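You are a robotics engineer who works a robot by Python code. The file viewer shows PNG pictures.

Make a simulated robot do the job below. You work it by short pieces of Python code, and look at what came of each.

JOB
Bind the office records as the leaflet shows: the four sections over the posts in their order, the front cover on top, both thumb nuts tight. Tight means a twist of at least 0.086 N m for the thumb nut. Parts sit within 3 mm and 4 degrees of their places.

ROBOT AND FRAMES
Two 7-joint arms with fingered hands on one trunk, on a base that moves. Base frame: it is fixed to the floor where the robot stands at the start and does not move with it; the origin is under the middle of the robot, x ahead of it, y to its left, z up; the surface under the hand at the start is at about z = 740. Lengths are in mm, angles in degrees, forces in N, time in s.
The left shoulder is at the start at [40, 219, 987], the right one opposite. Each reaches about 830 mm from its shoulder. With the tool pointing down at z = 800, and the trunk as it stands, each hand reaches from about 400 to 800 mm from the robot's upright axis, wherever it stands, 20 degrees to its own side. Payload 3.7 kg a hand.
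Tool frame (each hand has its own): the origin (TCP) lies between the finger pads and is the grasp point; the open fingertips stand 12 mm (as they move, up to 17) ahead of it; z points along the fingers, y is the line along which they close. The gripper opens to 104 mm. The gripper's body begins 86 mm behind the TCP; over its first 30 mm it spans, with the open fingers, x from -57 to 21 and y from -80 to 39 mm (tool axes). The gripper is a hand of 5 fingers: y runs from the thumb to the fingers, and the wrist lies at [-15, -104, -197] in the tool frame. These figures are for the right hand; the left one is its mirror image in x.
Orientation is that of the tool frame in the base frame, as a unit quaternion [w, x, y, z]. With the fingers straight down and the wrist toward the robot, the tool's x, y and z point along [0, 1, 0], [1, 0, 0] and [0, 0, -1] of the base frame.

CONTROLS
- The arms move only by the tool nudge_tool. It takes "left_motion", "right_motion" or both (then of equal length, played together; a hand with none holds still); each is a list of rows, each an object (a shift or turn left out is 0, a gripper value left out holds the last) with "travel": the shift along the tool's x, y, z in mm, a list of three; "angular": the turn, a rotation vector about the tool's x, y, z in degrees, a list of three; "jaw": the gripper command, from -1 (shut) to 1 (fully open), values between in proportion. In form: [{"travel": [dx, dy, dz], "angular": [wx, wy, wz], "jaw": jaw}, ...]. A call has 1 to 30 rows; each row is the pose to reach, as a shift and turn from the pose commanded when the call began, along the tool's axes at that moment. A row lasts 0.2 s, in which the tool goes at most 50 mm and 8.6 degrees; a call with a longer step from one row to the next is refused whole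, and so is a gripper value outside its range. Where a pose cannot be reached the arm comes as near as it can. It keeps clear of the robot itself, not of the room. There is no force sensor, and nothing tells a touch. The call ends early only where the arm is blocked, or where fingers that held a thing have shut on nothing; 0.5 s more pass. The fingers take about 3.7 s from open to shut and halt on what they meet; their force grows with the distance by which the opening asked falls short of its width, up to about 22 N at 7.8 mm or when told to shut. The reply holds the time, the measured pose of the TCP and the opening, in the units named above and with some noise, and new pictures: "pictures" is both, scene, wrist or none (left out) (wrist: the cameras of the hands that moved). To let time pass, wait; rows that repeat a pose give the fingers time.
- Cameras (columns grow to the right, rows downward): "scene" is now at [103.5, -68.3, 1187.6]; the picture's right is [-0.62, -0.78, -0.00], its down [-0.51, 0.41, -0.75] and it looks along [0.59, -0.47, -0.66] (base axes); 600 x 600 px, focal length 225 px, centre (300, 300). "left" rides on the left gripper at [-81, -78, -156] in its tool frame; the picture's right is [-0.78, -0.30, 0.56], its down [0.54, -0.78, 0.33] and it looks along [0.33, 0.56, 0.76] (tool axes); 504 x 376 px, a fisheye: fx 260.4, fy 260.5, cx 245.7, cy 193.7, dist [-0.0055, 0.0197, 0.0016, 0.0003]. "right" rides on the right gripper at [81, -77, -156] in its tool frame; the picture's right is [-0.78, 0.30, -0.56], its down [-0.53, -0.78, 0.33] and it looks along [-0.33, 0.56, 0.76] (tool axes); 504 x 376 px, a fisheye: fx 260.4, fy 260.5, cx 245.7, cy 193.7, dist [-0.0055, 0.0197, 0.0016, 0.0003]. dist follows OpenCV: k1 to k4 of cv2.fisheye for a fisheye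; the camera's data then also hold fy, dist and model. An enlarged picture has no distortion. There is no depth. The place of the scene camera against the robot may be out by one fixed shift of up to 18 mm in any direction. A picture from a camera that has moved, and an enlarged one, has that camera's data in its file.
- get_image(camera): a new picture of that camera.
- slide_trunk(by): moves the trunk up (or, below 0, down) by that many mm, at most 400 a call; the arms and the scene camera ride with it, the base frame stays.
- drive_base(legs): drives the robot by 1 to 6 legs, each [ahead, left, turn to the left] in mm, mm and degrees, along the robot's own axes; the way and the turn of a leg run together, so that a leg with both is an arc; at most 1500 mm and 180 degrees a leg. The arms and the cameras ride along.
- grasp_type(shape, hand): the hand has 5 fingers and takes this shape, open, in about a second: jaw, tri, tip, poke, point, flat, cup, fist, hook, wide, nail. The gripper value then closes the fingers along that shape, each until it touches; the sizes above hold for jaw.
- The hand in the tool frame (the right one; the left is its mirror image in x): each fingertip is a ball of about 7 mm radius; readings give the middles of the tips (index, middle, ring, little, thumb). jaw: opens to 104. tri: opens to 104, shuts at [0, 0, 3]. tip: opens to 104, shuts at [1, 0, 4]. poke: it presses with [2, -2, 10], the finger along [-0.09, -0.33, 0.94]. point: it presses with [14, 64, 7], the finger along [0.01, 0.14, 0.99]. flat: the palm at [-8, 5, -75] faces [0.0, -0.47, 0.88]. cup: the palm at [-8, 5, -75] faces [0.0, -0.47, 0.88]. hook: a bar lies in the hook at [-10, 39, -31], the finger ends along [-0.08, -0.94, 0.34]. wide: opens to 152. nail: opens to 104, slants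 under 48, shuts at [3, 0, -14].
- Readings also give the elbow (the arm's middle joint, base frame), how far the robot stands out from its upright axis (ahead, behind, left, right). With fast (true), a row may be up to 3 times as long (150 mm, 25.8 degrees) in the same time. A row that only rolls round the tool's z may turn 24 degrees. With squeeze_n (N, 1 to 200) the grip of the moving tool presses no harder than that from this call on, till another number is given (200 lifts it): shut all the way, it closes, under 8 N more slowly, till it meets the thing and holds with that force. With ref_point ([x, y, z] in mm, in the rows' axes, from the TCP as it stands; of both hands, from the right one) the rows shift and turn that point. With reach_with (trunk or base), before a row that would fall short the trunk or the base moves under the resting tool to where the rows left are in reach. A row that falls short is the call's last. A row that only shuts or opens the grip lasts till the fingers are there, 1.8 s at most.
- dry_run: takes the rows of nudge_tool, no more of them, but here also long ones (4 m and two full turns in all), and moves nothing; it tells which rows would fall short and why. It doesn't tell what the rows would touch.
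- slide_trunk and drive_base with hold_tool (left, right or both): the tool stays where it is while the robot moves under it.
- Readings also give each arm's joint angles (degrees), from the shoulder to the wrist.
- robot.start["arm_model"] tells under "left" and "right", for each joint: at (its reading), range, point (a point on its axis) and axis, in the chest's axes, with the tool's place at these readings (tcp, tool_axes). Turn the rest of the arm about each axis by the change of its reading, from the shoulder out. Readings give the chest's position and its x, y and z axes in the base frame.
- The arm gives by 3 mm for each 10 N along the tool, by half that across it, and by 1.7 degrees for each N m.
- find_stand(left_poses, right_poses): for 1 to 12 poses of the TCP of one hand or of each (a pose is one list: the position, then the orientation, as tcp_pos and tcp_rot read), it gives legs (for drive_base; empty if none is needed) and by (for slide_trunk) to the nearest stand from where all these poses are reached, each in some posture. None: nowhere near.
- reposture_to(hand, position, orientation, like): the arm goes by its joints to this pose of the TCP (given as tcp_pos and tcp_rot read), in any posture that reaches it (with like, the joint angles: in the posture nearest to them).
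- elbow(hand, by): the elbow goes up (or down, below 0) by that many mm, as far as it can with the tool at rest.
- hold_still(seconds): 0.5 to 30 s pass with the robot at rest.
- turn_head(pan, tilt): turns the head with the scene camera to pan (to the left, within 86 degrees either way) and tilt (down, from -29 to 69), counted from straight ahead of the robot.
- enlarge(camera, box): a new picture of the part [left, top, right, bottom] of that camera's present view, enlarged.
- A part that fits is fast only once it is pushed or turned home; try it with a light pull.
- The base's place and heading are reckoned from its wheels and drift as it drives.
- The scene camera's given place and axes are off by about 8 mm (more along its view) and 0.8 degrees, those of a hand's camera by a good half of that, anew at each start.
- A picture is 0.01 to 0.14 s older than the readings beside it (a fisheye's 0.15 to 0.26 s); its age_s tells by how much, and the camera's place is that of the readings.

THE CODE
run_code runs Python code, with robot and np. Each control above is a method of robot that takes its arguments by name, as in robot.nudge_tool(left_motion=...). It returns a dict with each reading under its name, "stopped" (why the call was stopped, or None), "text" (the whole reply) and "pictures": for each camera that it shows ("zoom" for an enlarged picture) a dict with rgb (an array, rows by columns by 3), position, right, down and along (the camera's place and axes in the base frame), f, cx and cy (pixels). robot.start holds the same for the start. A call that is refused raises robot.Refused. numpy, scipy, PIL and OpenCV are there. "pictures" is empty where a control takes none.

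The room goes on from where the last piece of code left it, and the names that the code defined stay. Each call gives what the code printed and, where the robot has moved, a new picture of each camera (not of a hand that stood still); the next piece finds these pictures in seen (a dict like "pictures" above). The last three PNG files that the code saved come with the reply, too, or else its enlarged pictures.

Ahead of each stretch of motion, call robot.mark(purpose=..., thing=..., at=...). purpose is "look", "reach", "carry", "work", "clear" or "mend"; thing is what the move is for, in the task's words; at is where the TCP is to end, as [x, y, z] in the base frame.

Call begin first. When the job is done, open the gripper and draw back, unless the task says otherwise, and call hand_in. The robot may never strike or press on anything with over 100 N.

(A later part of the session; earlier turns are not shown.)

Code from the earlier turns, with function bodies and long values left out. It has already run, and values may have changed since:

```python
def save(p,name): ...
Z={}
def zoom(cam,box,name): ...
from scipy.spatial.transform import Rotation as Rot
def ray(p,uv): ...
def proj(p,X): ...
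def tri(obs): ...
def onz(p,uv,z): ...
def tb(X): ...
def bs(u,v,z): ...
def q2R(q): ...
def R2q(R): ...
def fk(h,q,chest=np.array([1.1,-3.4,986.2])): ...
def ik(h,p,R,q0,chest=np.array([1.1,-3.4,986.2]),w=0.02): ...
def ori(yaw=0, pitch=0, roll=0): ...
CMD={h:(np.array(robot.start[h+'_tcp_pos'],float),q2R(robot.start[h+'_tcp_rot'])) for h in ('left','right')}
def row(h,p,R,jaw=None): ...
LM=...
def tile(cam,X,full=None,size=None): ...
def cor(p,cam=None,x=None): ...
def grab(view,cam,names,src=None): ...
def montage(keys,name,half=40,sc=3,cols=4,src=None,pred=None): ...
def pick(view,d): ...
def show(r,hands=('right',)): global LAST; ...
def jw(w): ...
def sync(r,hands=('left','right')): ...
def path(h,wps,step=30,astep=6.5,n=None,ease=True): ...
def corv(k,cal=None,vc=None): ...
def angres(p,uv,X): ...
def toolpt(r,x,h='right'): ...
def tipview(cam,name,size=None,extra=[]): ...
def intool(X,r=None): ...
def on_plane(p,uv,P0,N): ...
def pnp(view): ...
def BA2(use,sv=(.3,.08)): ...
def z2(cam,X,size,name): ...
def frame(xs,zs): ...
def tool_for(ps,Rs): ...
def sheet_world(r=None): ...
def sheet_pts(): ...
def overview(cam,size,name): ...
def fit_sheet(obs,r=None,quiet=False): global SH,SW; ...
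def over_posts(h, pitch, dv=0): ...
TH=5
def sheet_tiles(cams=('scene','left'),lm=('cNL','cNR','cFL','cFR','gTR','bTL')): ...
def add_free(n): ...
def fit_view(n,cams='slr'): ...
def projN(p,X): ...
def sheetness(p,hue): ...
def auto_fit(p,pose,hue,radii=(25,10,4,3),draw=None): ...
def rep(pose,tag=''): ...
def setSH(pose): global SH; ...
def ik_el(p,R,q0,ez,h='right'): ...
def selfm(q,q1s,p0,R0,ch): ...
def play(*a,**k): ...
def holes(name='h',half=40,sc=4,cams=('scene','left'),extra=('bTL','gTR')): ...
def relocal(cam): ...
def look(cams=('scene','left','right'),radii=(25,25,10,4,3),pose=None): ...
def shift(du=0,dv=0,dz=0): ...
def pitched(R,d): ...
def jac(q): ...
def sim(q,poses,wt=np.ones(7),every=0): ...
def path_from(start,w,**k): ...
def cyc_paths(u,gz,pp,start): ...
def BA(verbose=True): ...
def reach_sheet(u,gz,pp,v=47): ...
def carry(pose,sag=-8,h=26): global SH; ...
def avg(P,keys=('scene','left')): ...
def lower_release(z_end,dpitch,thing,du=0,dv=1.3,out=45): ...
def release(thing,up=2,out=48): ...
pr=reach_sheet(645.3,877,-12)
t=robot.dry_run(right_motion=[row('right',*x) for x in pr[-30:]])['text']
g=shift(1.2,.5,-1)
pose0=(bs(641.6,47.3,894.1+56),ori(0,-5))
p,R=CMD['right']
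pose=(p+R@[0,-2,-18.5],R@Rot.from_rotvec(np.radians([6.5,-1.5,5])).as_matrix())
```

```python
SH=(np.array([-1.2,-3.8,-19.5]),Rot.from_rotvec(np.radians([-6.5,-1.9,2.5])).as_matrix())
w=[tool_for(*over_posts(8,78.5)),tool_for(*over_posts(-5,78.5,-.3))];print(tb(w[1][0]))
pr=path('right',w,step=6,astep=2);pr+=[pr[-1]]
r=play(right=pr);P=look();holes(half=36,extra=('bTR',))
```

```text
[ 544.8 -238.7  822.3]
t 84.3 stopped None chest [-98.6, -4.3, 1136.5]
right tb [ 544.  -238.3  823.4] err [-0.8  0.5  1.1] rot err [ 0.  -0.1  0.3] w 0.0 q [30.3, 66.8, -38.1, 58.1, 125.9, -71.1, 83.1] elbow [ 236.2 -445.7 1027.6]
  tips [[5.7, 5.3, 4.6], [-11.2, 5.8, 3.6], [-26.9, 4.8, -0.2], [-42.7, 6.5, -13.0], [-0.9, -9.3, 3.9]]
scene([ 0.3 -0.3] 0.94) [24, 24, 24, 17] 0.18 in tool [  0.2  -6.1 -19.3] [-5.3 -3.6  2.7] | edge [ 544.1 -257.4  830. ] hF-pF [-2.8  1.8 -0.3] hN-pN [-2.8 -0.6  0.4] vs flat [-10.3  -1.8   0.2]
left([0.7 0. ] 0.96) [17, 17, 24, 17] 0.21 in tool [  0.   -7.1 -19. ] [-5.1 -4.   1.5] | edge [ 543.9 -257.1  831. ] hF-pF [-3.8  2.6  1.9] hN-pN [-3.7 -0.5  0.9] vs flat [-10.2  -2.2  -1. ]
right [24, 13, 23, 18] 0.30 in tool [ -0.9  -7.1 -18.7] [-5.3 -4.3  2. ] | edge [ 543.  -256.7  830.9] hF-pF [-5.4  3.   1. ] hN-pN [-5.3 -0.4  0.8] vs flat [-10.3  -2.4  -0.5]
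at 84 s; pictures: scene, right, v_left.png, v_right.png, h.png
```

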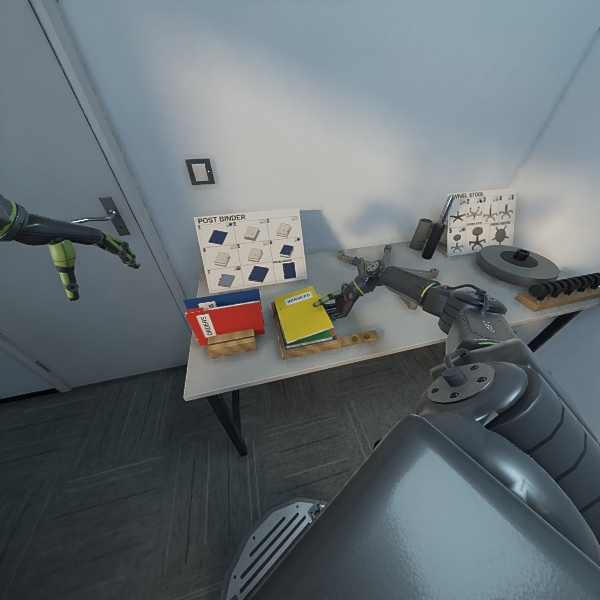

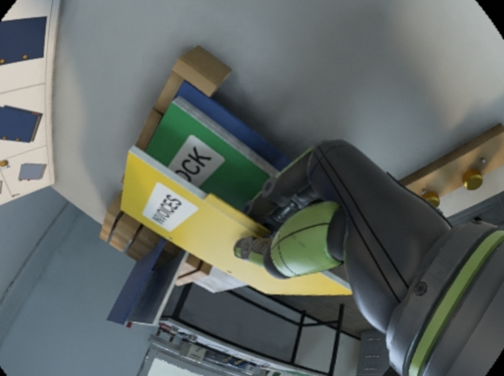

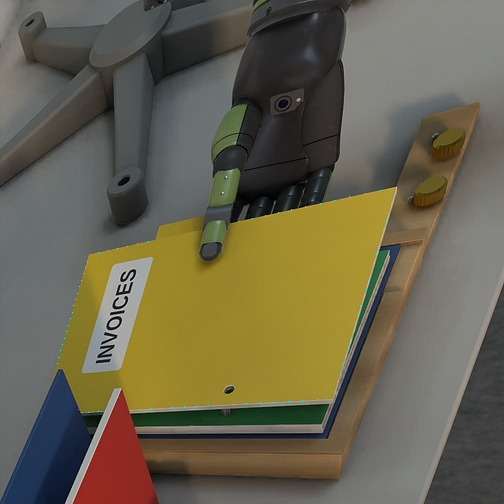

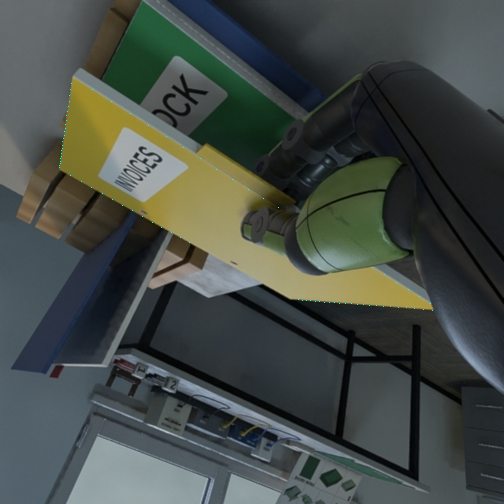

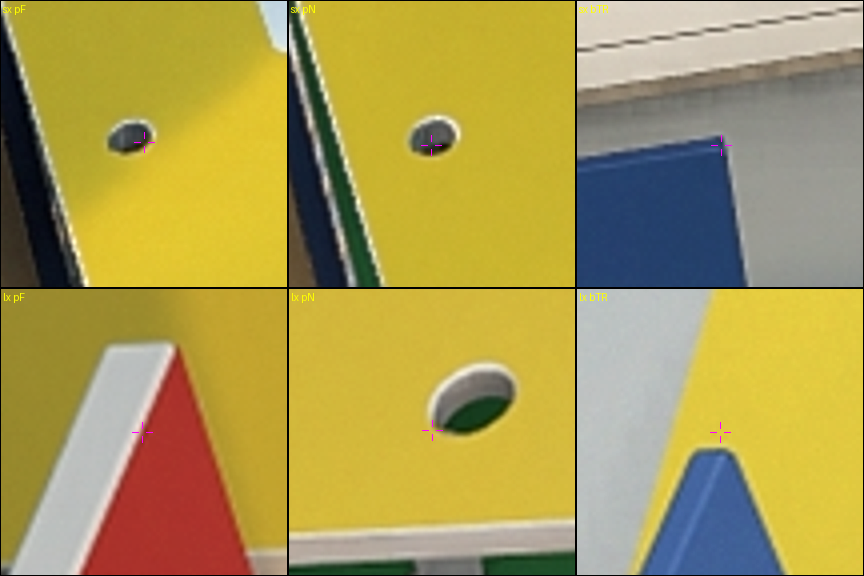

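```python
def hole_off(pose):
    o=np.array([0,TH,0]);return [pose[0]+pose[1]@(sheet_pts()[a]+o) for a in('hF','hN')]
def corrected(pose,frac=1,dz=0,du=0,dv=0):
    a,b=hole_off(pose);A,B=LM['pF'],LM['pN'];c=(a+b)/2;C=(A+B)/2
    th=(np.arctan2(*(A-B)[1::-1])-np.arctan2(*(a-b)[1::-1]))*frac;M=Rot.from_rotvec([0,0,th]).as_matrix();t=(C-c+bs(du,dv,0))*frac;t[2]=dz
    return c+M@(CMD['right'][0]-c)+t,M@CMD['right'][1]
S=P['scene']
pr=[corrected(S,.4,-.3),corrected(S,.8,-.8),corrected(S,1,-1.5),corrected(S,1,-1.8)]
r=play(right=pr);P=look(pose=S);holes(half=36,extra=('bTR',))
```

```text
t 85.4 stopped None chest [-98.8, -4.1, 1136.5]
right tb [ 544.1 -238.1  823.3] err [-0.2  1.3  2.8] rot err [-0.2 -0.   0. ] w 0.0 q [28.3, 68.1, -37.6, 60.9, 126.7, -68.0, 84.8] elbow [ 231.1 -454.  1030.3]
  tips [[11.1, 4.1, 3.9], [-11.2, 5.8, 3.6], [-26.9, 4.8, -0.2], [-42.7, 6.5, -13.0], [0.2, -9.4, 4.0]]
scene([ 0.4 -0.4] 0.93) [24, 24, 24, 17] 0.21 in tool [  2.7  -8.2 -18.2] [-7.2 -4.4  1.4] | edge [ 545.4 -257.   830.3] hF-pF [ 0.9  0.7 -3.8] hN-pN [ 0.9 -0.6 -4.7] vs flat [-12.3  -0.9  -0.8]
left([ 0.9 -0.1] 0.93) [17, 17, 24, 17] 0.22 in tool [  1.7  -9.3 -18.1] [-7.2 -4.4  1.4] | edge [ 544.5 -256.7  831.3] hF-pF [-0.1  0.9 -2.7] hN-pN [-0.1 -0.4 -3.6] vs flat [-12.3  -0.9  -0.8]
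right [24, 15, 21, 16] 0.27 in tool [  1.5  -9.7 -19. ] [-7.5 -3.7  1.1] | edge [ 544.2 -257.6  831.8] hF-pF [ 1.3 -0.5 -2.6] hN-pN [ 1.3 -0.9 -4. ] vs flat [-12.6  -0.2  -1.1]
at 85 s; pictures: scene, v_left.png, v_right.png, h.png
```

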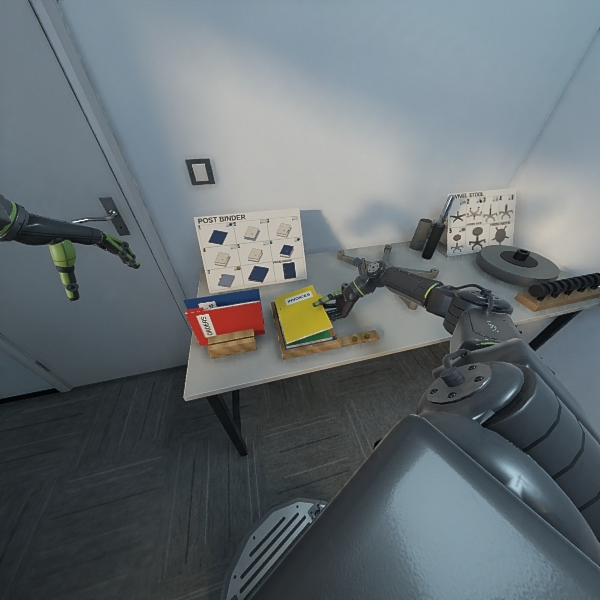

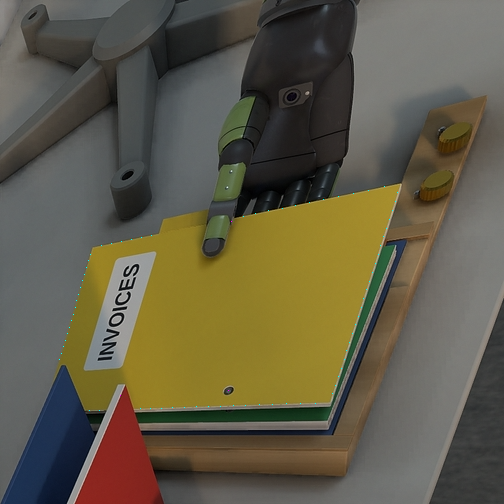

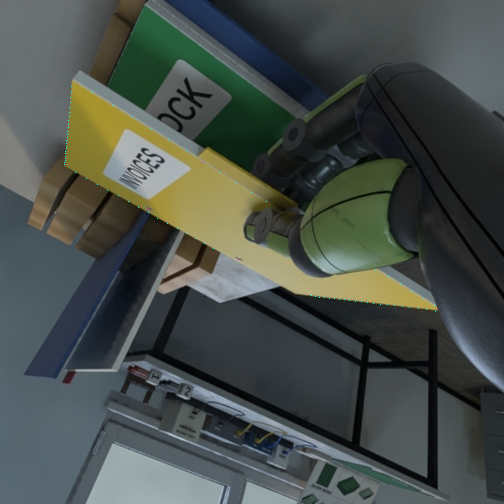

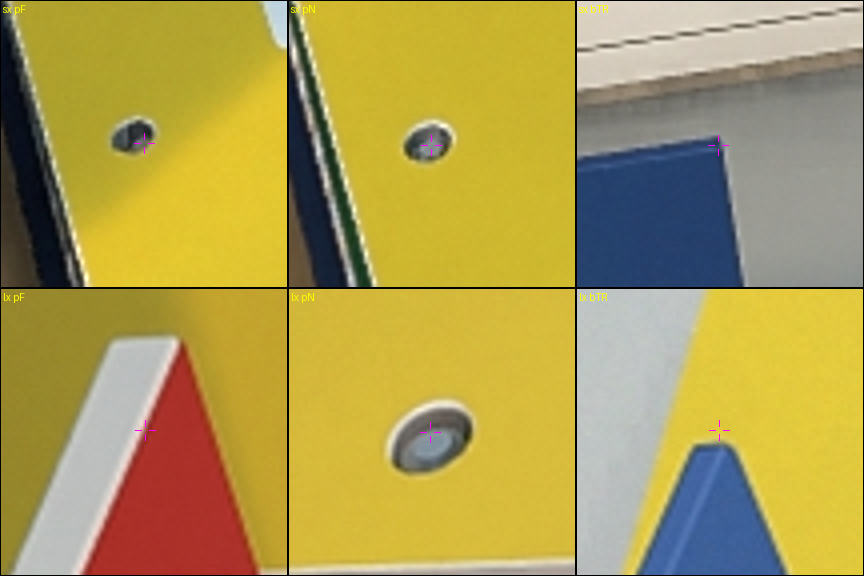

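```python
pr=[shift(0,-.3,1.5),shift(0,-.5,3.5),shift(0,-.5,5.5),shift(0,-.5,7),shift(0,-.5,7.5)]
r=play(right=pr,jaw=jw(12));P=look(('scene','left'),pose=P['scene'],radii=(40,25,25,10,4,3))
```

```text
t 86.8 stopped None chest [-98.6, -3.8, 1136.5]
right tb [ 542.8 -240.4  830.6] err [-1.4 -0.5  2.6] rot err [ 0.  -0.1  0.1] w 14.0 q [28.4, 68.7, -37.3, 61.4, 127.0, -68.4, 85.4] elbow [ 230.3 -455.7 1032.8]
  tips [[5.2, 14.3, 4.6], [-11.2, 12.6, 2.3], [-28.0, 12.8, 0.3], [-42.3, 16.5, -11.7], [0.3, -14.9, 3.4]]
scene([ 0.8 -0.4] 0.94) [24, 24, 24, 18] 0.20 in tool [  1.6  -1.4 -16.5] [-9.2 -3.7  2.2] | edge [ 544.8 -256.3  830.9] hF-pF [ 1.7 -0.5 -8.3] hN-pN [ 1.7 -0.6 -8.1] vs flat [-14.3  -0.1   0.1]
left([ 0.6 -0.4] 0.94) [17, 17, 24, 18] 0.20 in tool [  0.5  -3.6 -16.1] [-9.4 -3.7  2.3] | edge [ 543.6 -255.7  833. ] hF-pF [ 0.5  0.1 -6.5] hN-pN [ 0.5 -0.  -6.2] vs flat [-14.4  -0.1   0.1]
at 87 s; pictures: scene, right, v_scene.png, v_left.png
```

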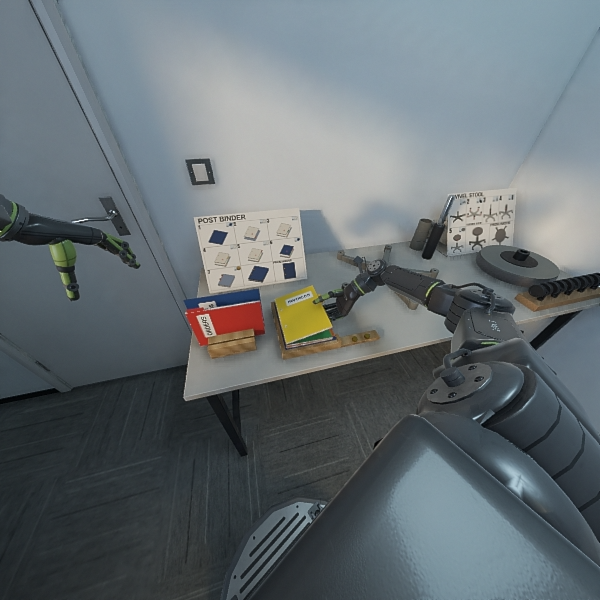

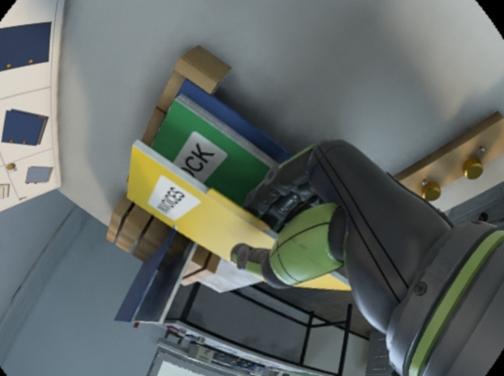

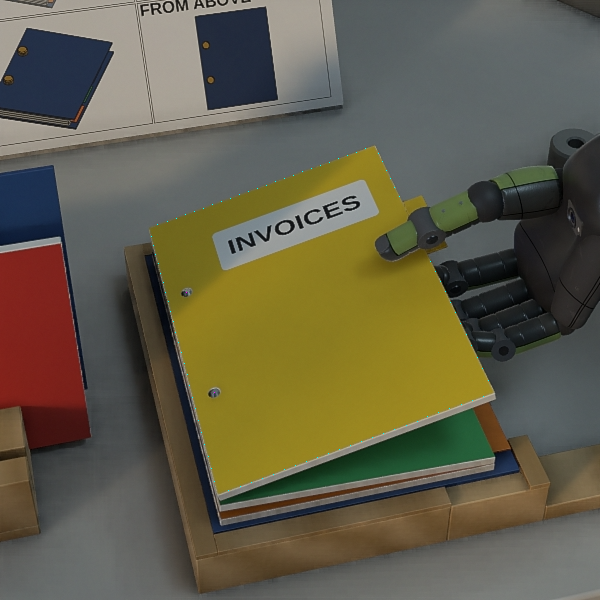

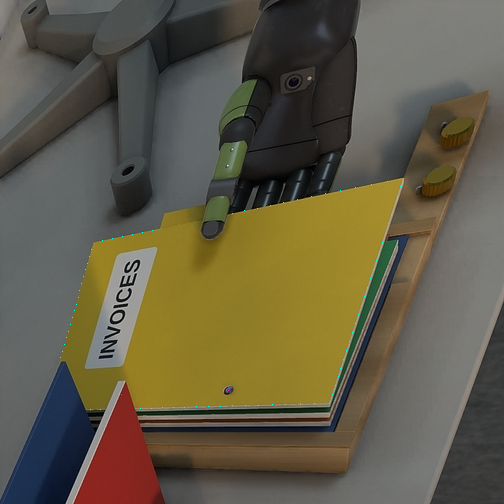

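```python
z2('scene',bs(450,-195,790),62,'a');z2('left',bs(470,-150,790),56,'b');z2('right',toolpt(LAST,[0,35,-20]),130,'c')
```

```text
at 87 s; pictures: a.png, b.png, c.png
```

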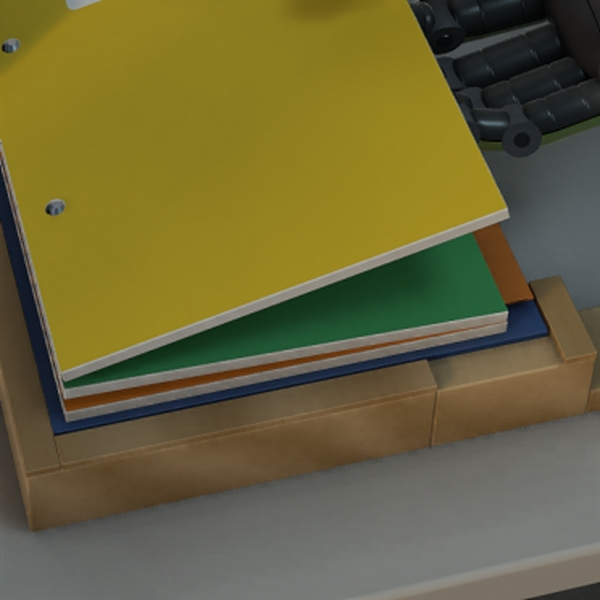

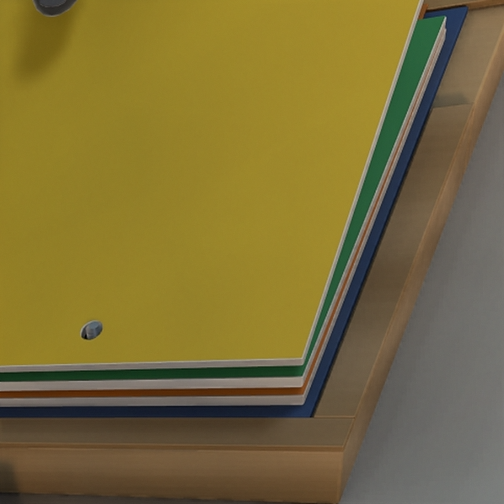

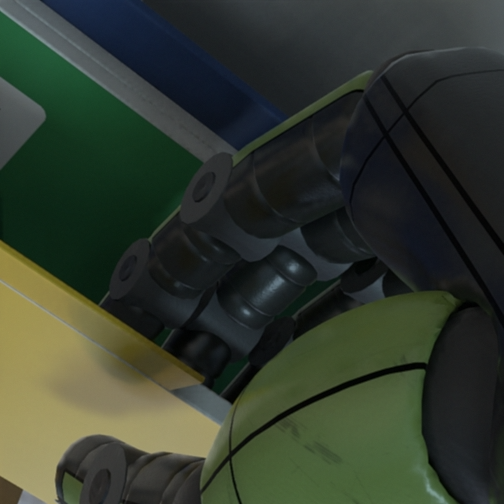

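```python
robot.mark(purpose='clear',thing='yellow section',at=[float(x) for x in shift(0,-60,-6)[0]])
pr=[shift(0,a,b) for a,b in[(-2,2),(-7,3),(-12,1.5),(-17,-1),(-22,-4),(-28,-8),(-35,-11),(-46,-11),(-60,-6)]]
r=play(right=pr);P=look(('scene','left'),pose=over_posts(-20,90))
```

```text
t 89.1 stopped None chest [-98.7, -3.2, 1136.8]
right tb [ 543.  -300.7  820.7] err [-1.2 -0.8 -1.3] rot err [ 0.1 -0.2  0.2] w 12.9 q [28.2, 68.2, -35.5, 49.1, 128.4, -76.7, 76.2] elbow [ 231.5 -453.7 1030. ]
  tips [[6.4, 12.4, 4.5], [-10.9, 13.7, 3.7], [-28.0, 12.8, 0.3], [-42.3, 16.5, -11.7], [0.3, -14.9, 3.4]]
scene([-0.3  0.2] 0.96) [24, 24, 24, 18] 0.21 in tool [-4.1 32.3 41.6] [ 5.  -3.4  2.6] | edge [ 544.  -261.2  786. ] hF-pF [  1.    0.1 -19.8] hN-pN [  1.   -0.  -19.7] vs flat [-0.  -0.1 -0. ]
left([0.8 0.6] 0.91) [8, 17, 24, 19] 0.27 in tool [-5.9 23.3 49.4] [ 6.3 -3.6  2.5] | edge [ 542.3 -252.6  794.2] hF-pF [-1.3  8.9 -8.6] hN-pN [-1.3  8.5 -8.7] vs flat [ 1.2 -0.4 -0.1]
at 89 s; pictures: scene, right, v_scene.png, v_left.png
```

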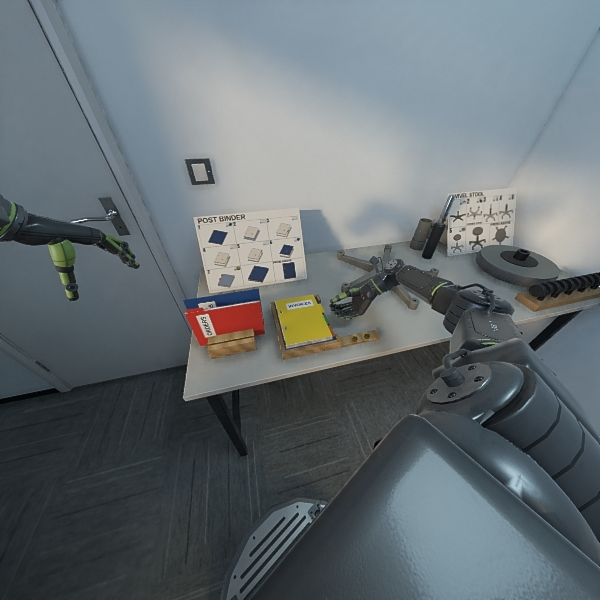

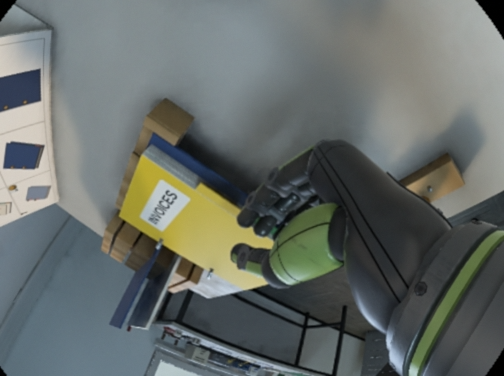

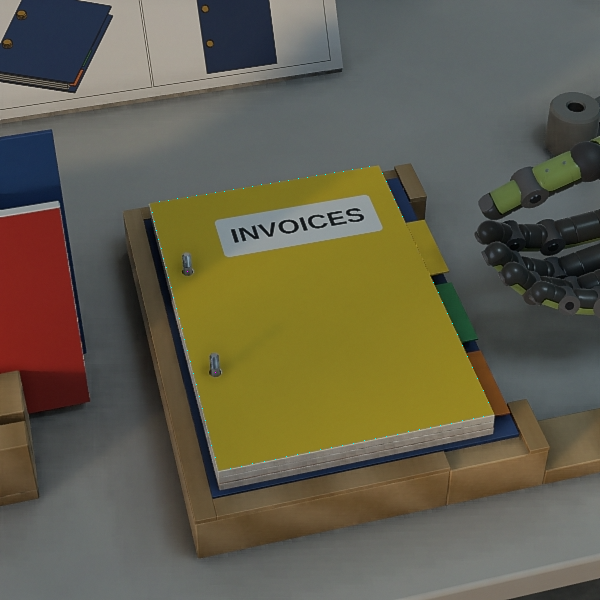

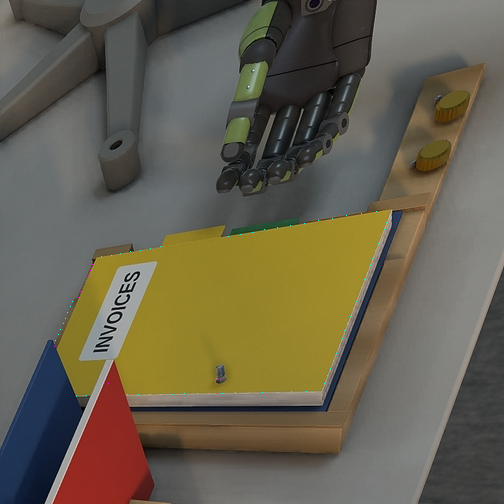

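```python
HUE=0
P=look(('scene','left'),pose=(bs(533.8,47.3,894.1),ori()),radii=(10,4,3))
robot.mark(purpose='reach',thing='red section',at=[float(x) for x in bs(536,47,885)])
pr=reach_sheet(536,885,-18);print(len(pr))
t=robot.dry_run(right_motion=[row('right',*x) for x in pr[-30:]])['text'];print(t[:200]);assert t.startswith('every')
assert abs(tb(P['scene'][0])[0]-533.8)<1.8
r=play(right=pr)
for c,s in(('left',80),('right',110)):tipview(c,'t_'+c,s)
```

```text
scene([-0.3  0.2] 0.96) [24, 6, 24, 24] 0.27 in tool [ -26.9 -103.3  338. ] [-62.  -69.2 -72.3] | edge [533.2  46.9 894.3] hF-pF [-44.5 212.6 -42.1] hN-pN [ 35.7 132.6 -42.1] vs flat [-69.2 -69.3 -69.5]
left([0.8 0.6] 0.91) [23, 5, 19, 24] 0.23 in tool [ -26.9 -104.3  338.5] [-62.  -69.2 -72.3] | edge [533.1  47.5 895.2] hF-pF [-44.4 213.  -41.3] hN-pN [ 35.8 133.  -41.2] vs flat [-69.3 -69.4 -69.5]
29
every row is in reach
right fingertips at the last pose, as now bent (base frame): [[518.0, -187.0, 885.0], [511.0, -202.0, 885.0], [502.0, -217.0, 889.0], [495.0, -230.0, 902.0], [492.0, -181.0, 878.
t 95.8 stopped None chest [-97.7, -0.9, 1135.6]
right tb [534.3  47.3 885.8] err [-1.7  0.3  0.8] rot err [0.4 0.2 0.1] w 13.0 q [70.4, 34.4, -80.7, 98.4, 19.0, -88.3, 88.8] elbow [ 345.4 -263.5 1049.1]
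  tips [[6.4, 12.4, 4.5], [-10.9, 13.7, 3.7], [-28.0, 12.8, 0.3], [-42.3, 16.5, -11.7], [0.3, -14.9, 3.4]]
at 96 s; pictures: scene, right, v_left.png, t_left.png, t_right.png
```

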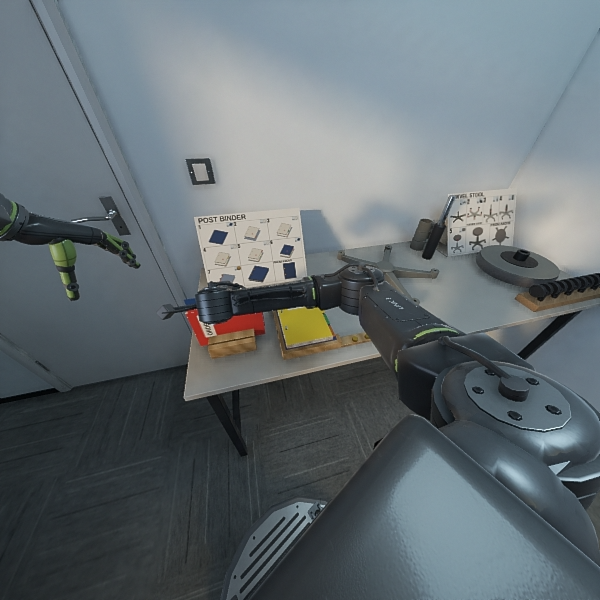

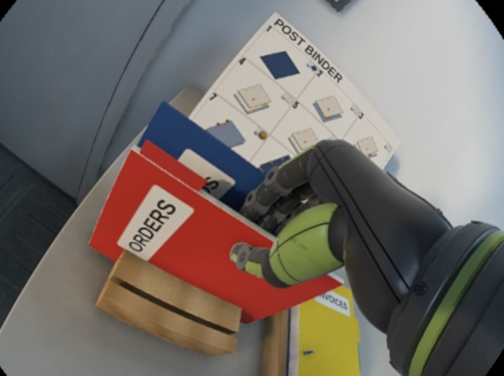

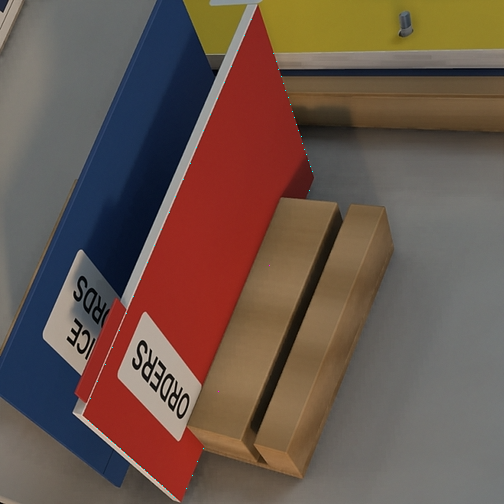

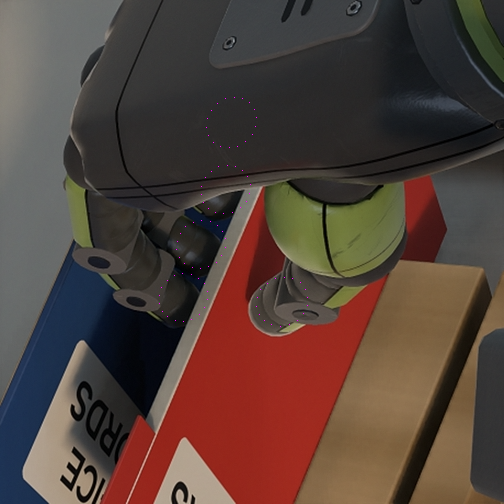

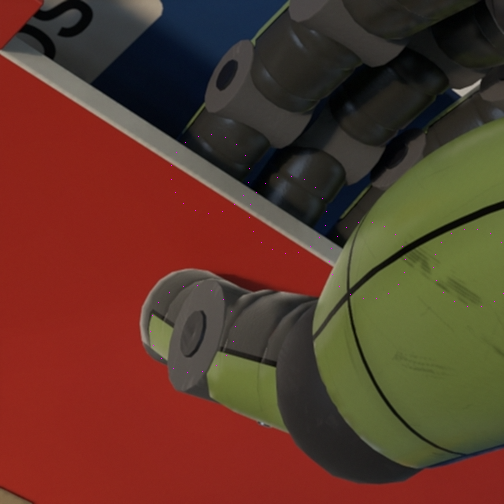

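```python
g=shift(1.2,0,-1.2)
r=play(right=[shift(.3,0,-.3),g,g],jaw=[-1,-1,-1])
robot.mark(purpose='carry',thing='red section',at=[float(x) for x in bs(543,-248,822)])
r=play(right=path('right',[(shift(0,0,28)[0],ori(0,-8)),(shift(0,0,56)[0],ori(3,-6))],step=12,astep=4))
pose0=(bs(533.5,47.3,894.1+56),ori(0,0));setSH(pose0)
P=look(('right','left'),radii=(40,25,25,10,4,3))
```

```text
t 97.4 stopped None chest [-97.2, -0.7, 1136.3]
right tb [535.1  47.3 886.1] err [-2.1  0.3  2.3] rot err [ 0.5  0.1 -0.1] w 0.0 q [70.4, 34.5, -80.7, 98.0, 19.2, -87.8, 88.3] elbow [ 342.7 -261.9 1047.2]
  tips [[9.1, 5.5, 3.5], [-12.5, 5.0, 4.1], [-27.0, 6.9, 1.2], [-41.6, 8.7, -13.1], [0.5, -8.2, 3.3]]
t 99.0 stopped None chest [-97.7, -0.4, 1136.0]
right tb [536.1  45.8 940.7] err [-1.1 -1.2  0.9] rot err [ 0.2  0.2 -0.1] w 0.0 q [76.6, 34.7, -72.5, 93.8, 37.6, -89.9, 74.9] elbow [ 348.3 -263.  1079.2]
  tips [[5.8, 5.1, 3.4], [-11.5, 3.8, 3.9], [-27.1, 2.7, -1.3], [-42.8, 7.7, -13.5], [0.7, -9.3, 2.7]]
right [24, 24, 14, 17] 0.22 in tool [-1.5 -2.1 -8.5] [ 5.2 -0.9  7.9] | edge [534.3  45.4 948. ] hF-pF [-38.2 209.   11.3] hN-pN [ 34.9 129.3  12.1] vs flat [-72.5 -65.6 -66. ]
left([ 1.7 -0.2] 0.82) [16, 23, 9, 12] 0.21 in tool [ 0.3 -2.9 -9.2] [ 4.9 -0.7  7.9] | edge [533.4  47.1 948.7] hF-pF [-38.4 211.3  12.2] hN-pN [ 34.7 131.6  12.6] vs flat [-72.5 -65.4 -66.3]
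at 99 s; pictures: scene, right, v_right.png, v_left.png
```

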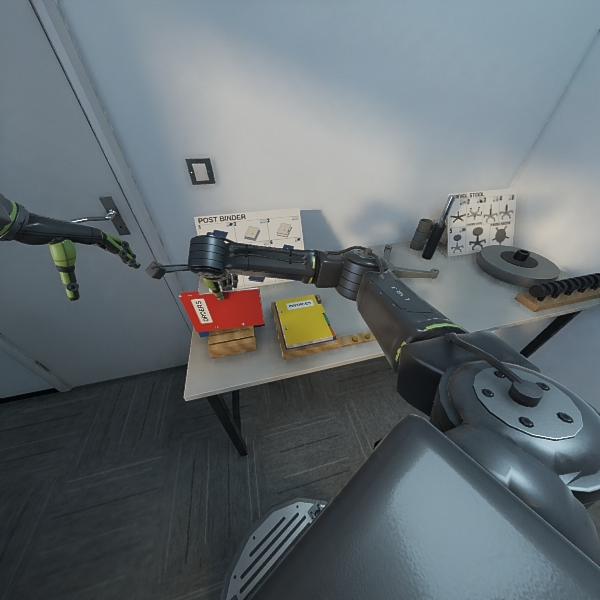

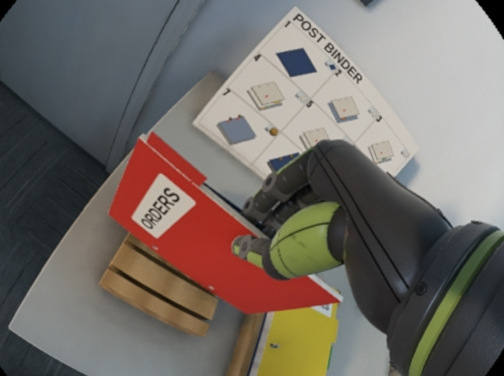

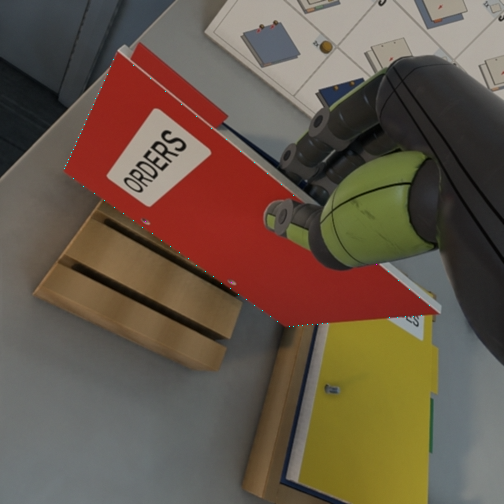

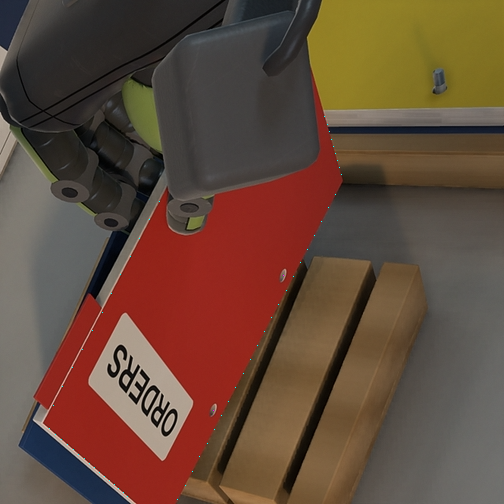

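```python
p,R=CMD['right']
pose=(p+R@[-.5,-3,-9],R@Rot.from_rotvec(np.radians([5,0,4.5])).as_matrix())
r=carry(pose,sag=-9,h=26);P=look(radii=(40,25,25,10,4,3))
```

```text
32
every row is in reach
right fingertips at the last pose, as now bent (base frame): [[391.0, -458.0, 
t 106.8 stopped None chest [-98.0, -3.1, 1135.8]
right tb [ 542.5 -249.5  853.2] err [-1.  -0.2  1.1] rot err [ 0.  -0.2  0.4] w 0.0 q [38.2, 71.1, -51.1, 56.6, 138.2, -72.4, 76.2] elbow [ 241.3 -459.1 1052.4]
  tips [[2.8, 6.4, 3.1], [-11.5, 3.8, 3.9], [-26.4, 1.7, -1.5], [-42.8, 7.7, -13.5], [-2.5, -9.2, 3.4]]
scene([-0.1  0.3] 0.96) [24, 24, 24, 14] 0.20 in tool [  0.2  -4.5 -10.9] [-8.  -3.8 10.1] | edge [ 543.5 -260.2  856.8] hF-pF [-10.    0.5  25.9] hN-pN [-9.4 -4.1 34.2] vs flat [-9.2 -3.8  5.6]
left([ 1.6 -0.1] 0.92) [20, 21, 24, 16] 0.25 in tool [ -0.1  -5.9 -10.3] [-8.8 -4.2  9.9] | edge [ 543.  -259.6  858.2] hF-pF [-11.3   0.9  25.6] hN-pN [-10.8  -4.1  33.7] vs flat [-9.9 -4.2  5.5]
right [24, 11, 12, 17] 0.28 in tool [ -1.2  -4.9 -10.8] [-7.7 -3.7 10. ] | edge [ 541.9 -260.   857.1] hF-pF [-11.2   0.7  27. ] hN-pN [-10.7  -3.8  35.1] vs flat [-8.9 -3.7  5.5]
at 107 s; pictures: scene, right, v_scene.png, v_left.png, v_right.png
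```

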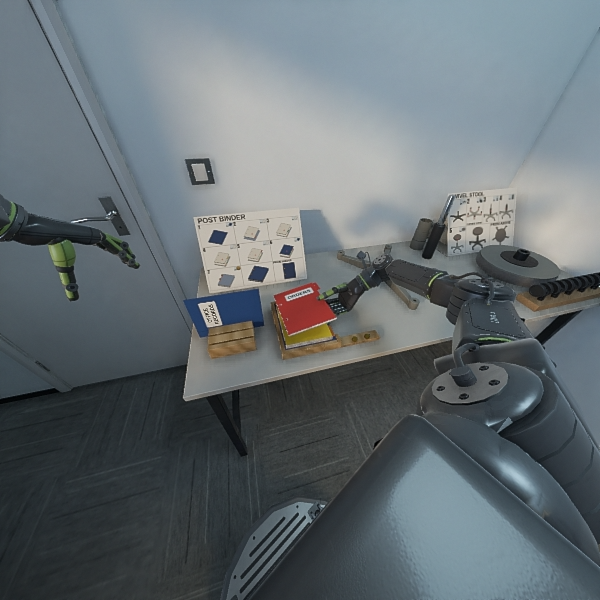

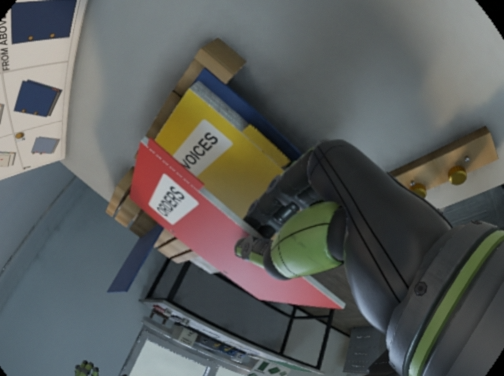

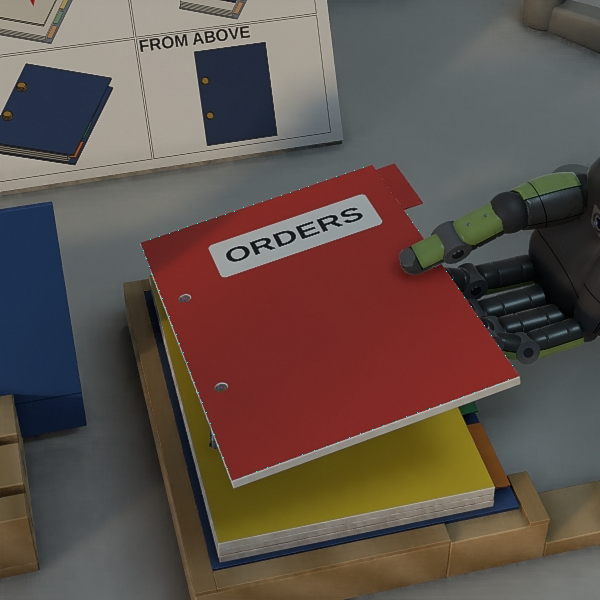

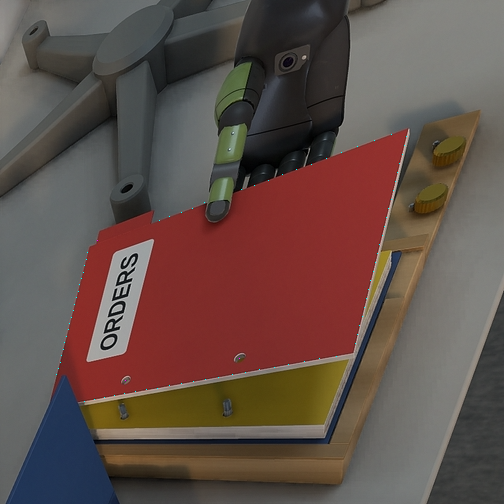

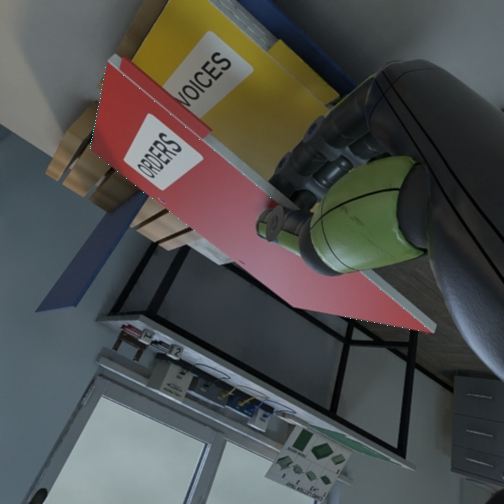

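```python
SH=(np.array([0.3,-6,-10.3]),Rot.from_rotvec(np.radians([-8.7,-1.9,5.2])).as_matrix())
w=[tool_for(*over_posts(8,77.5)),tool_for(*over_posts(-5.5,77.5,-.3))];print(tb(w[1][0]))
pr=path('right',w,step=6,astep=2);pr+=[pr[-1]]
r=play(right=pr);P=look();holes(half=36,extra=('bTR',))
```

```text
[ 543.3 -247.3  822.8]
t 108.4 stopped None chest [-98.1, -2.9, 1135.8]
right tb [ 542.4 -248.   822.9] err [-0.9 -0.7  0.1] rot err [ 0.4 -0.4  0.3] w 0.0 q [35.6, 70.0, -51.3, 57.2, 137.2, -67.4, 75.0] elbow [ 236.7 -454.6 1046.3]
  tips [[2.8, 6.4, 3.1], [-10.4, 5.0, 3.5], [-26.9, 2.3, -1.4], [-42.8, 7.7, -13.5], [-2.5, -9.2, 3.4]]
scene([-0.   0.2] 0.97) [24, 24, 24, 15] 0.22 in tool [  0.2  -2.9 -10.9] [-4.3 -4.7  7.5] | edge [ 543.  -258.   826.4] hF-pF [-7.3  2.8 -0.2] hN-pN [-7.1 -1.   3.4] vs flat [-8.2 -2.9  2.3]
left([1.3 0.3] 0.94) [17, 21, 24, 16] 0.23 in tool [ -0.5  -4.5 -10.6] [-4.8 -4.4  7.4] | edge [ 542.2 -257.6  827.9] hF-pF [-7.4  2.8  0.1] hN-pN [-7.3 -0.6  3.5] vs flat [-8.7 -2.6  2.2]
right [24, 11, 13, 17] 0.26 in tool [ -0.2  -2.6 -11.3] [-4.6 -4.3  7.3] | edge [ 542.6 -258.4  826.1] hF-pF [-6.7  2.1 -1.2] hN-pN [-6.6 -1.2  2.1] vs flat [-8.5 -2.6  2.1]
at 108 s; pictures: scene, right, v_left.png, v_right.png, h.png
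```

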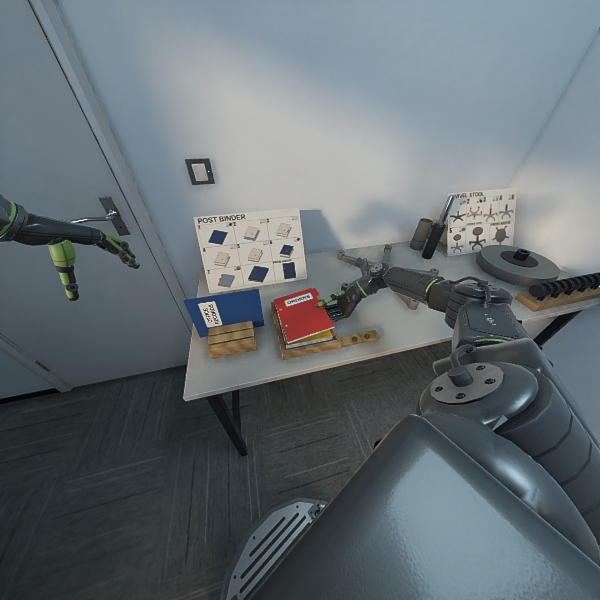

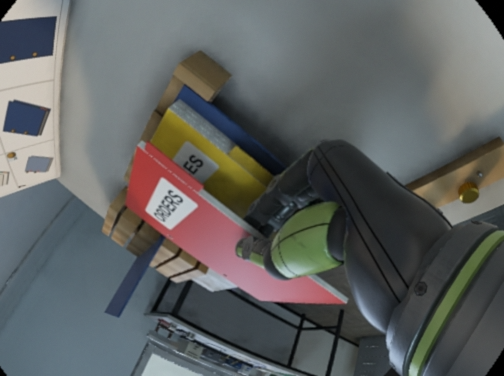

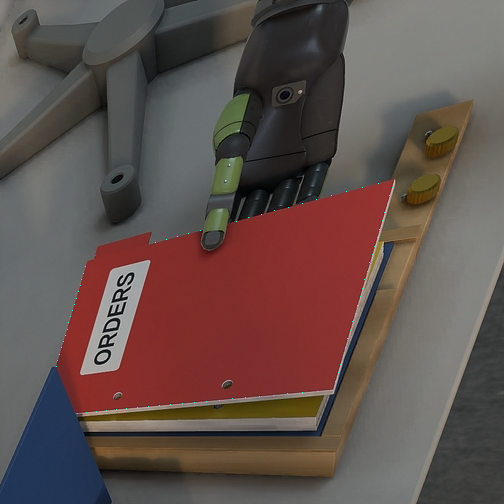

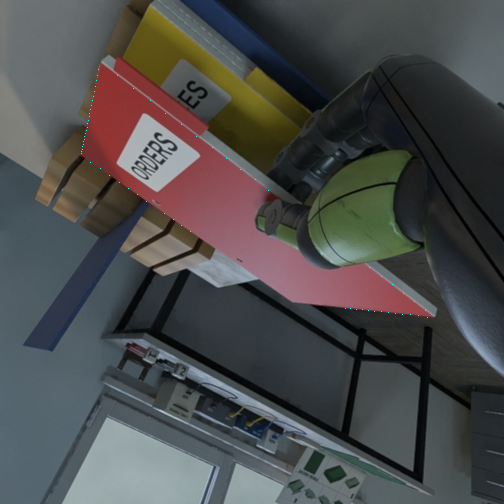

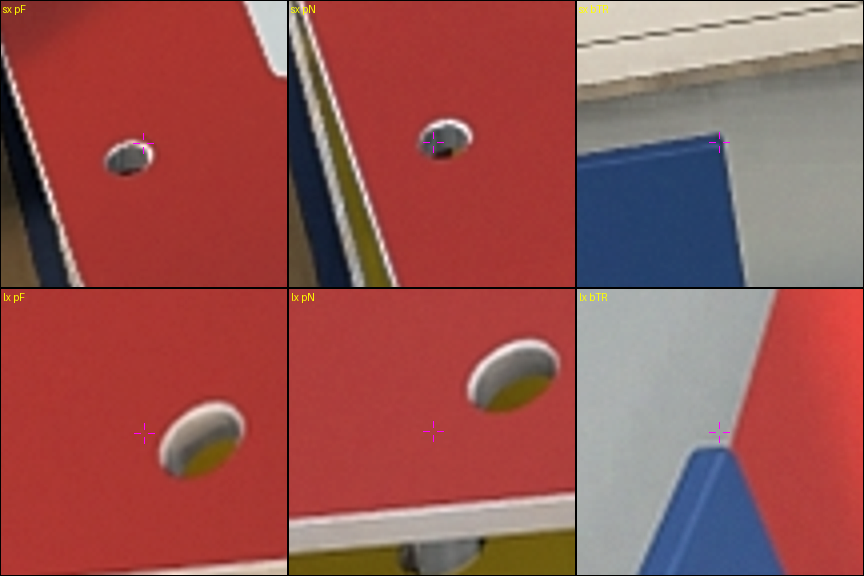

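```python
setSH(avg(P))
tg=tool_for(*over_posts(-0.3,81.6,-.1));print(tb(tg[0]))
pr=path('right',[tg],n=5);pr+=[pr[-1]]
r=play(right=pr);P=look();holes(half=36,extra=('bTR',))
```

```text
[ 544.2 -248.7  820.9]
t 109.6 stopped None chest [-98.3, -2.7, 1135.8]
right tb [ 543.7 -248.3  821.9] err [-0.6  0.4  1. ] rot err [-0.2 -0.1  0.3] w 0.0 q [31.8, 72.6, -50.4, 62.2, 139.4, -60.7, 75.0] elbow [ 227.6 -465.1 1050.2]
  tips [[4.4, 7.6, 2.8], [-10.6, 5.2, 4.3], [-26.9, 2.3, -1.4], [-42.8, 7.7, -13.5], [-2.3, -8.6, 2.6]]
scene([0.1 0.1] 0.98) [24, 24, 24, 15] 0.22 in tool [  0.3  -3.5 -10.3] [-6.1 -4.2  7.6] | edge [ 543.3 -258.7  825. ] hF-pF [ 1.5 -0.7 -4.2] hN-pN [ 1.4 -0.1 -4. ] vs flat [-10.    0.4   0.2]
left([0.9 0.1] 0.96) [17, 20, 24, 16] 0.20 in tool [  0.5  -4.2 -10.6] [-6.1 -4.4  8. ] | edge [ 543.4 -259.   825.8] hF-pF [ 1.1 -0.9 -3.7] hN-pN [ 1.  -0.4 -2.7] vs flat [-9.9  0.2  0.7]
right [24, 12, 11, 17] 0.24 in tool [ -1.3  -5.3 -11.5] [-6.3 -4.   7.3] | edge [ 541.4 -259.7  826.6] hF-pF [ 0.1 -1.9 -2.8] hN-pN [ 0.1 -1.  -2.8] vs flat [-10.1   0.6  -0. ]
at 110 s; pictures: scene, right, v_left.png, v_right.png, h.png
```

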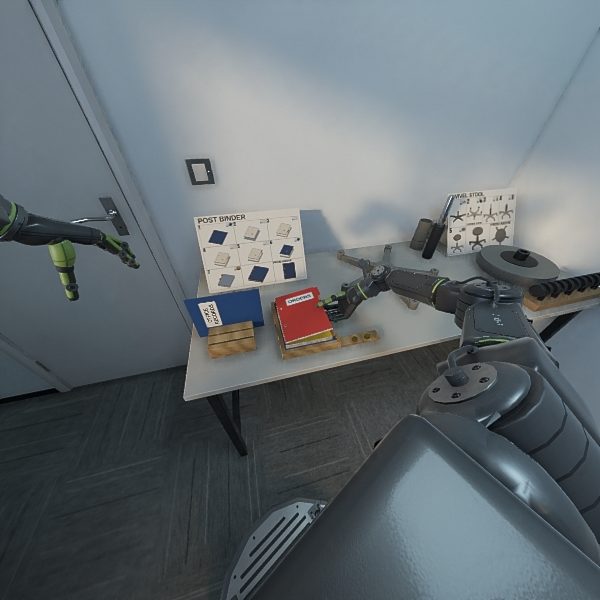

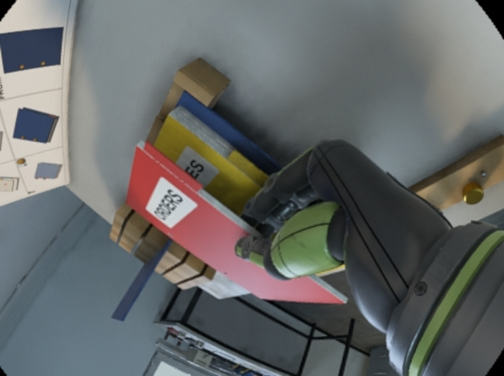

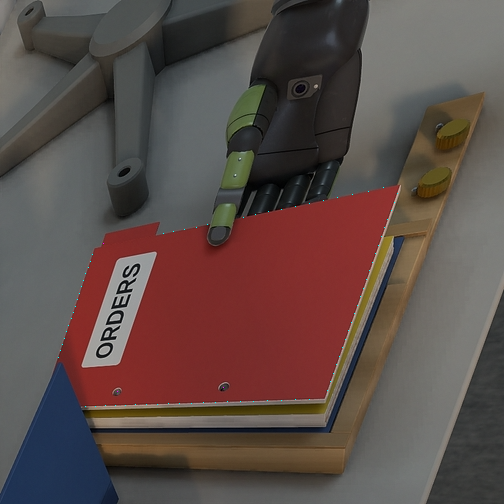

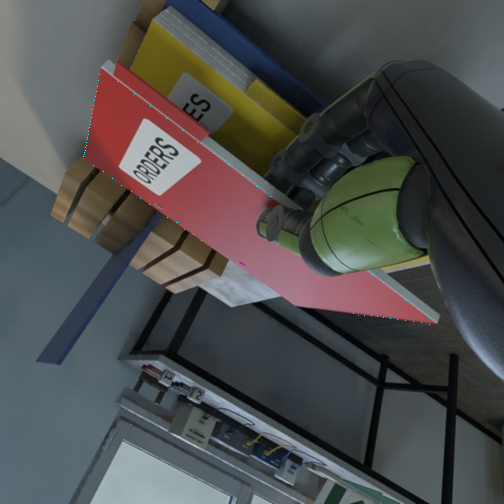

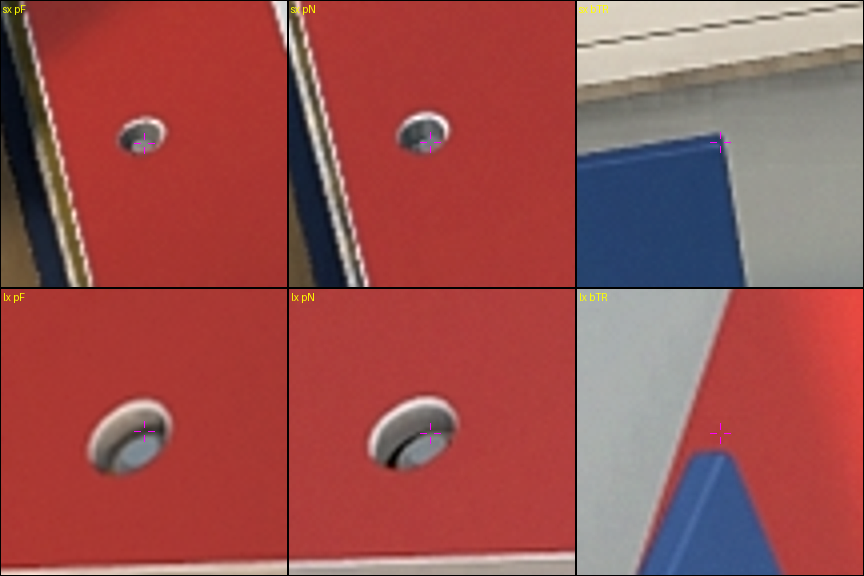

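```python
p,R=CMD['right']
pr=[(p+bs(a,b,c),pitched(R,d)) for a,b,c,d in[(-.5,.3,0,-1.5),(-.8,.6,1,-3.5),(-.8,.8,3,-5.5),(-.8,.8,5,-7),(-.8,.8,6,-7.5),(-.8,.8,6.5,-7.5)]]
r=play(right=pr,jaw=[-1]+[jw(12)]*5);P=look(('scene',),pose=P['scene'],radii=(40,25,25,10,4,3))
dep=[(a-LM[b])[2] for a,b in zip(hole_off(P['scene']),('pF','pN'))];assert max(dep)<-6
save(Z['v_scene'],'a.png')
robot.mark(purpose='clear',thing='red section',at=[float(x) for x in shift(0,-50,-3)[0]])
pr=[shift(0,a,b) for a,b in[(-2,.5),(-6,0),(-11,-2),(-16,-5),(-22,-8),(-29,-9),(-38,-8),(-50,-3)]]
r=play(right=pr);P=look(('scene','left'),pose=over_posts(-15,90))
```

```text
t 111.3 stopped None chest [-98.1, -2.9, 1135.8]
right tb [ 542.3 -247.3  827.1] err [-1.2  0.6 -0.3] rot err [-0.  -0.2  0.4] w 12.0 q [35.5, 75.6, -53.0, 68.6, 130.0, -58.0, 83.7] elbow [ 224.1 -469.6 1065.5]
  tips [[6.5, 15.5, 4.7], [-11.1, 13.2, 3.8], [-27.2, 12.8, -0.5], [-43.4, 15.7, -11.9], [0.2, -14.2, 3.0]]
scene([-0.   0.2] 0.98) [24, 24, 24, 15] 0.23 in tool [-0.3  4.5 -8.3] [-1.9 -4.5  7.5] | edge [ 543.2 -256.8  824.6] hF-pF [  0.   -0.3 -12. ] hN-pN [  0.   -0.5 -12. ] vs flat [-13.2  -0.2  -0.1]
t 113.4 stopped None chest [-98.3, -3.0, 1135.8]
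right tb [ 541.1 -297.1  825.2] err [-2.4  0.8  0.8] rot err [-0.  -0.2  0.4] w 11.5 q [33.1, 76.3, -51.1, 60.6, 134.2, -63.8, 75.7] elbow [ 223.1 -472.6 1065.7]
  tips [[6.0, 13.8, 4.1], [-11.1, 13.2, 3.8], [-27.2, 12.8, -0.5], [-43.4, 15.7, -11.9], [0.2, -14.2, 3.0]]
scene([-0.4  0.2] 0.95) [24, 24, 24, 15] 0.26 in tool [-6.9 25.2 42.7] [11.4 -3.6  8. ] | edge [ 543.1 -260.8  790.7] hF-pF [ -0.    0.5 -14.8] hN-pN [ -0.1   0.4 -14.8] vs flat [ 0.1 -0.2 -0. ]
left([0.9 0.7] 0.92) [16, 20, 24, 18] 0.24 in tool [-7.2 24.2 42.9] [11.4 -3.6  7.8] | edge [ 542.7 -260.4  791.7] hF-pF [ -0.4   0.9 -13.7] hN-pN [ -0.5   0.7 -13.8] vs flat [ 0.1 -0.2 -0.1]
at 113 s; pictures: scene, right, a.png, v_scene.png, v_left.png
```

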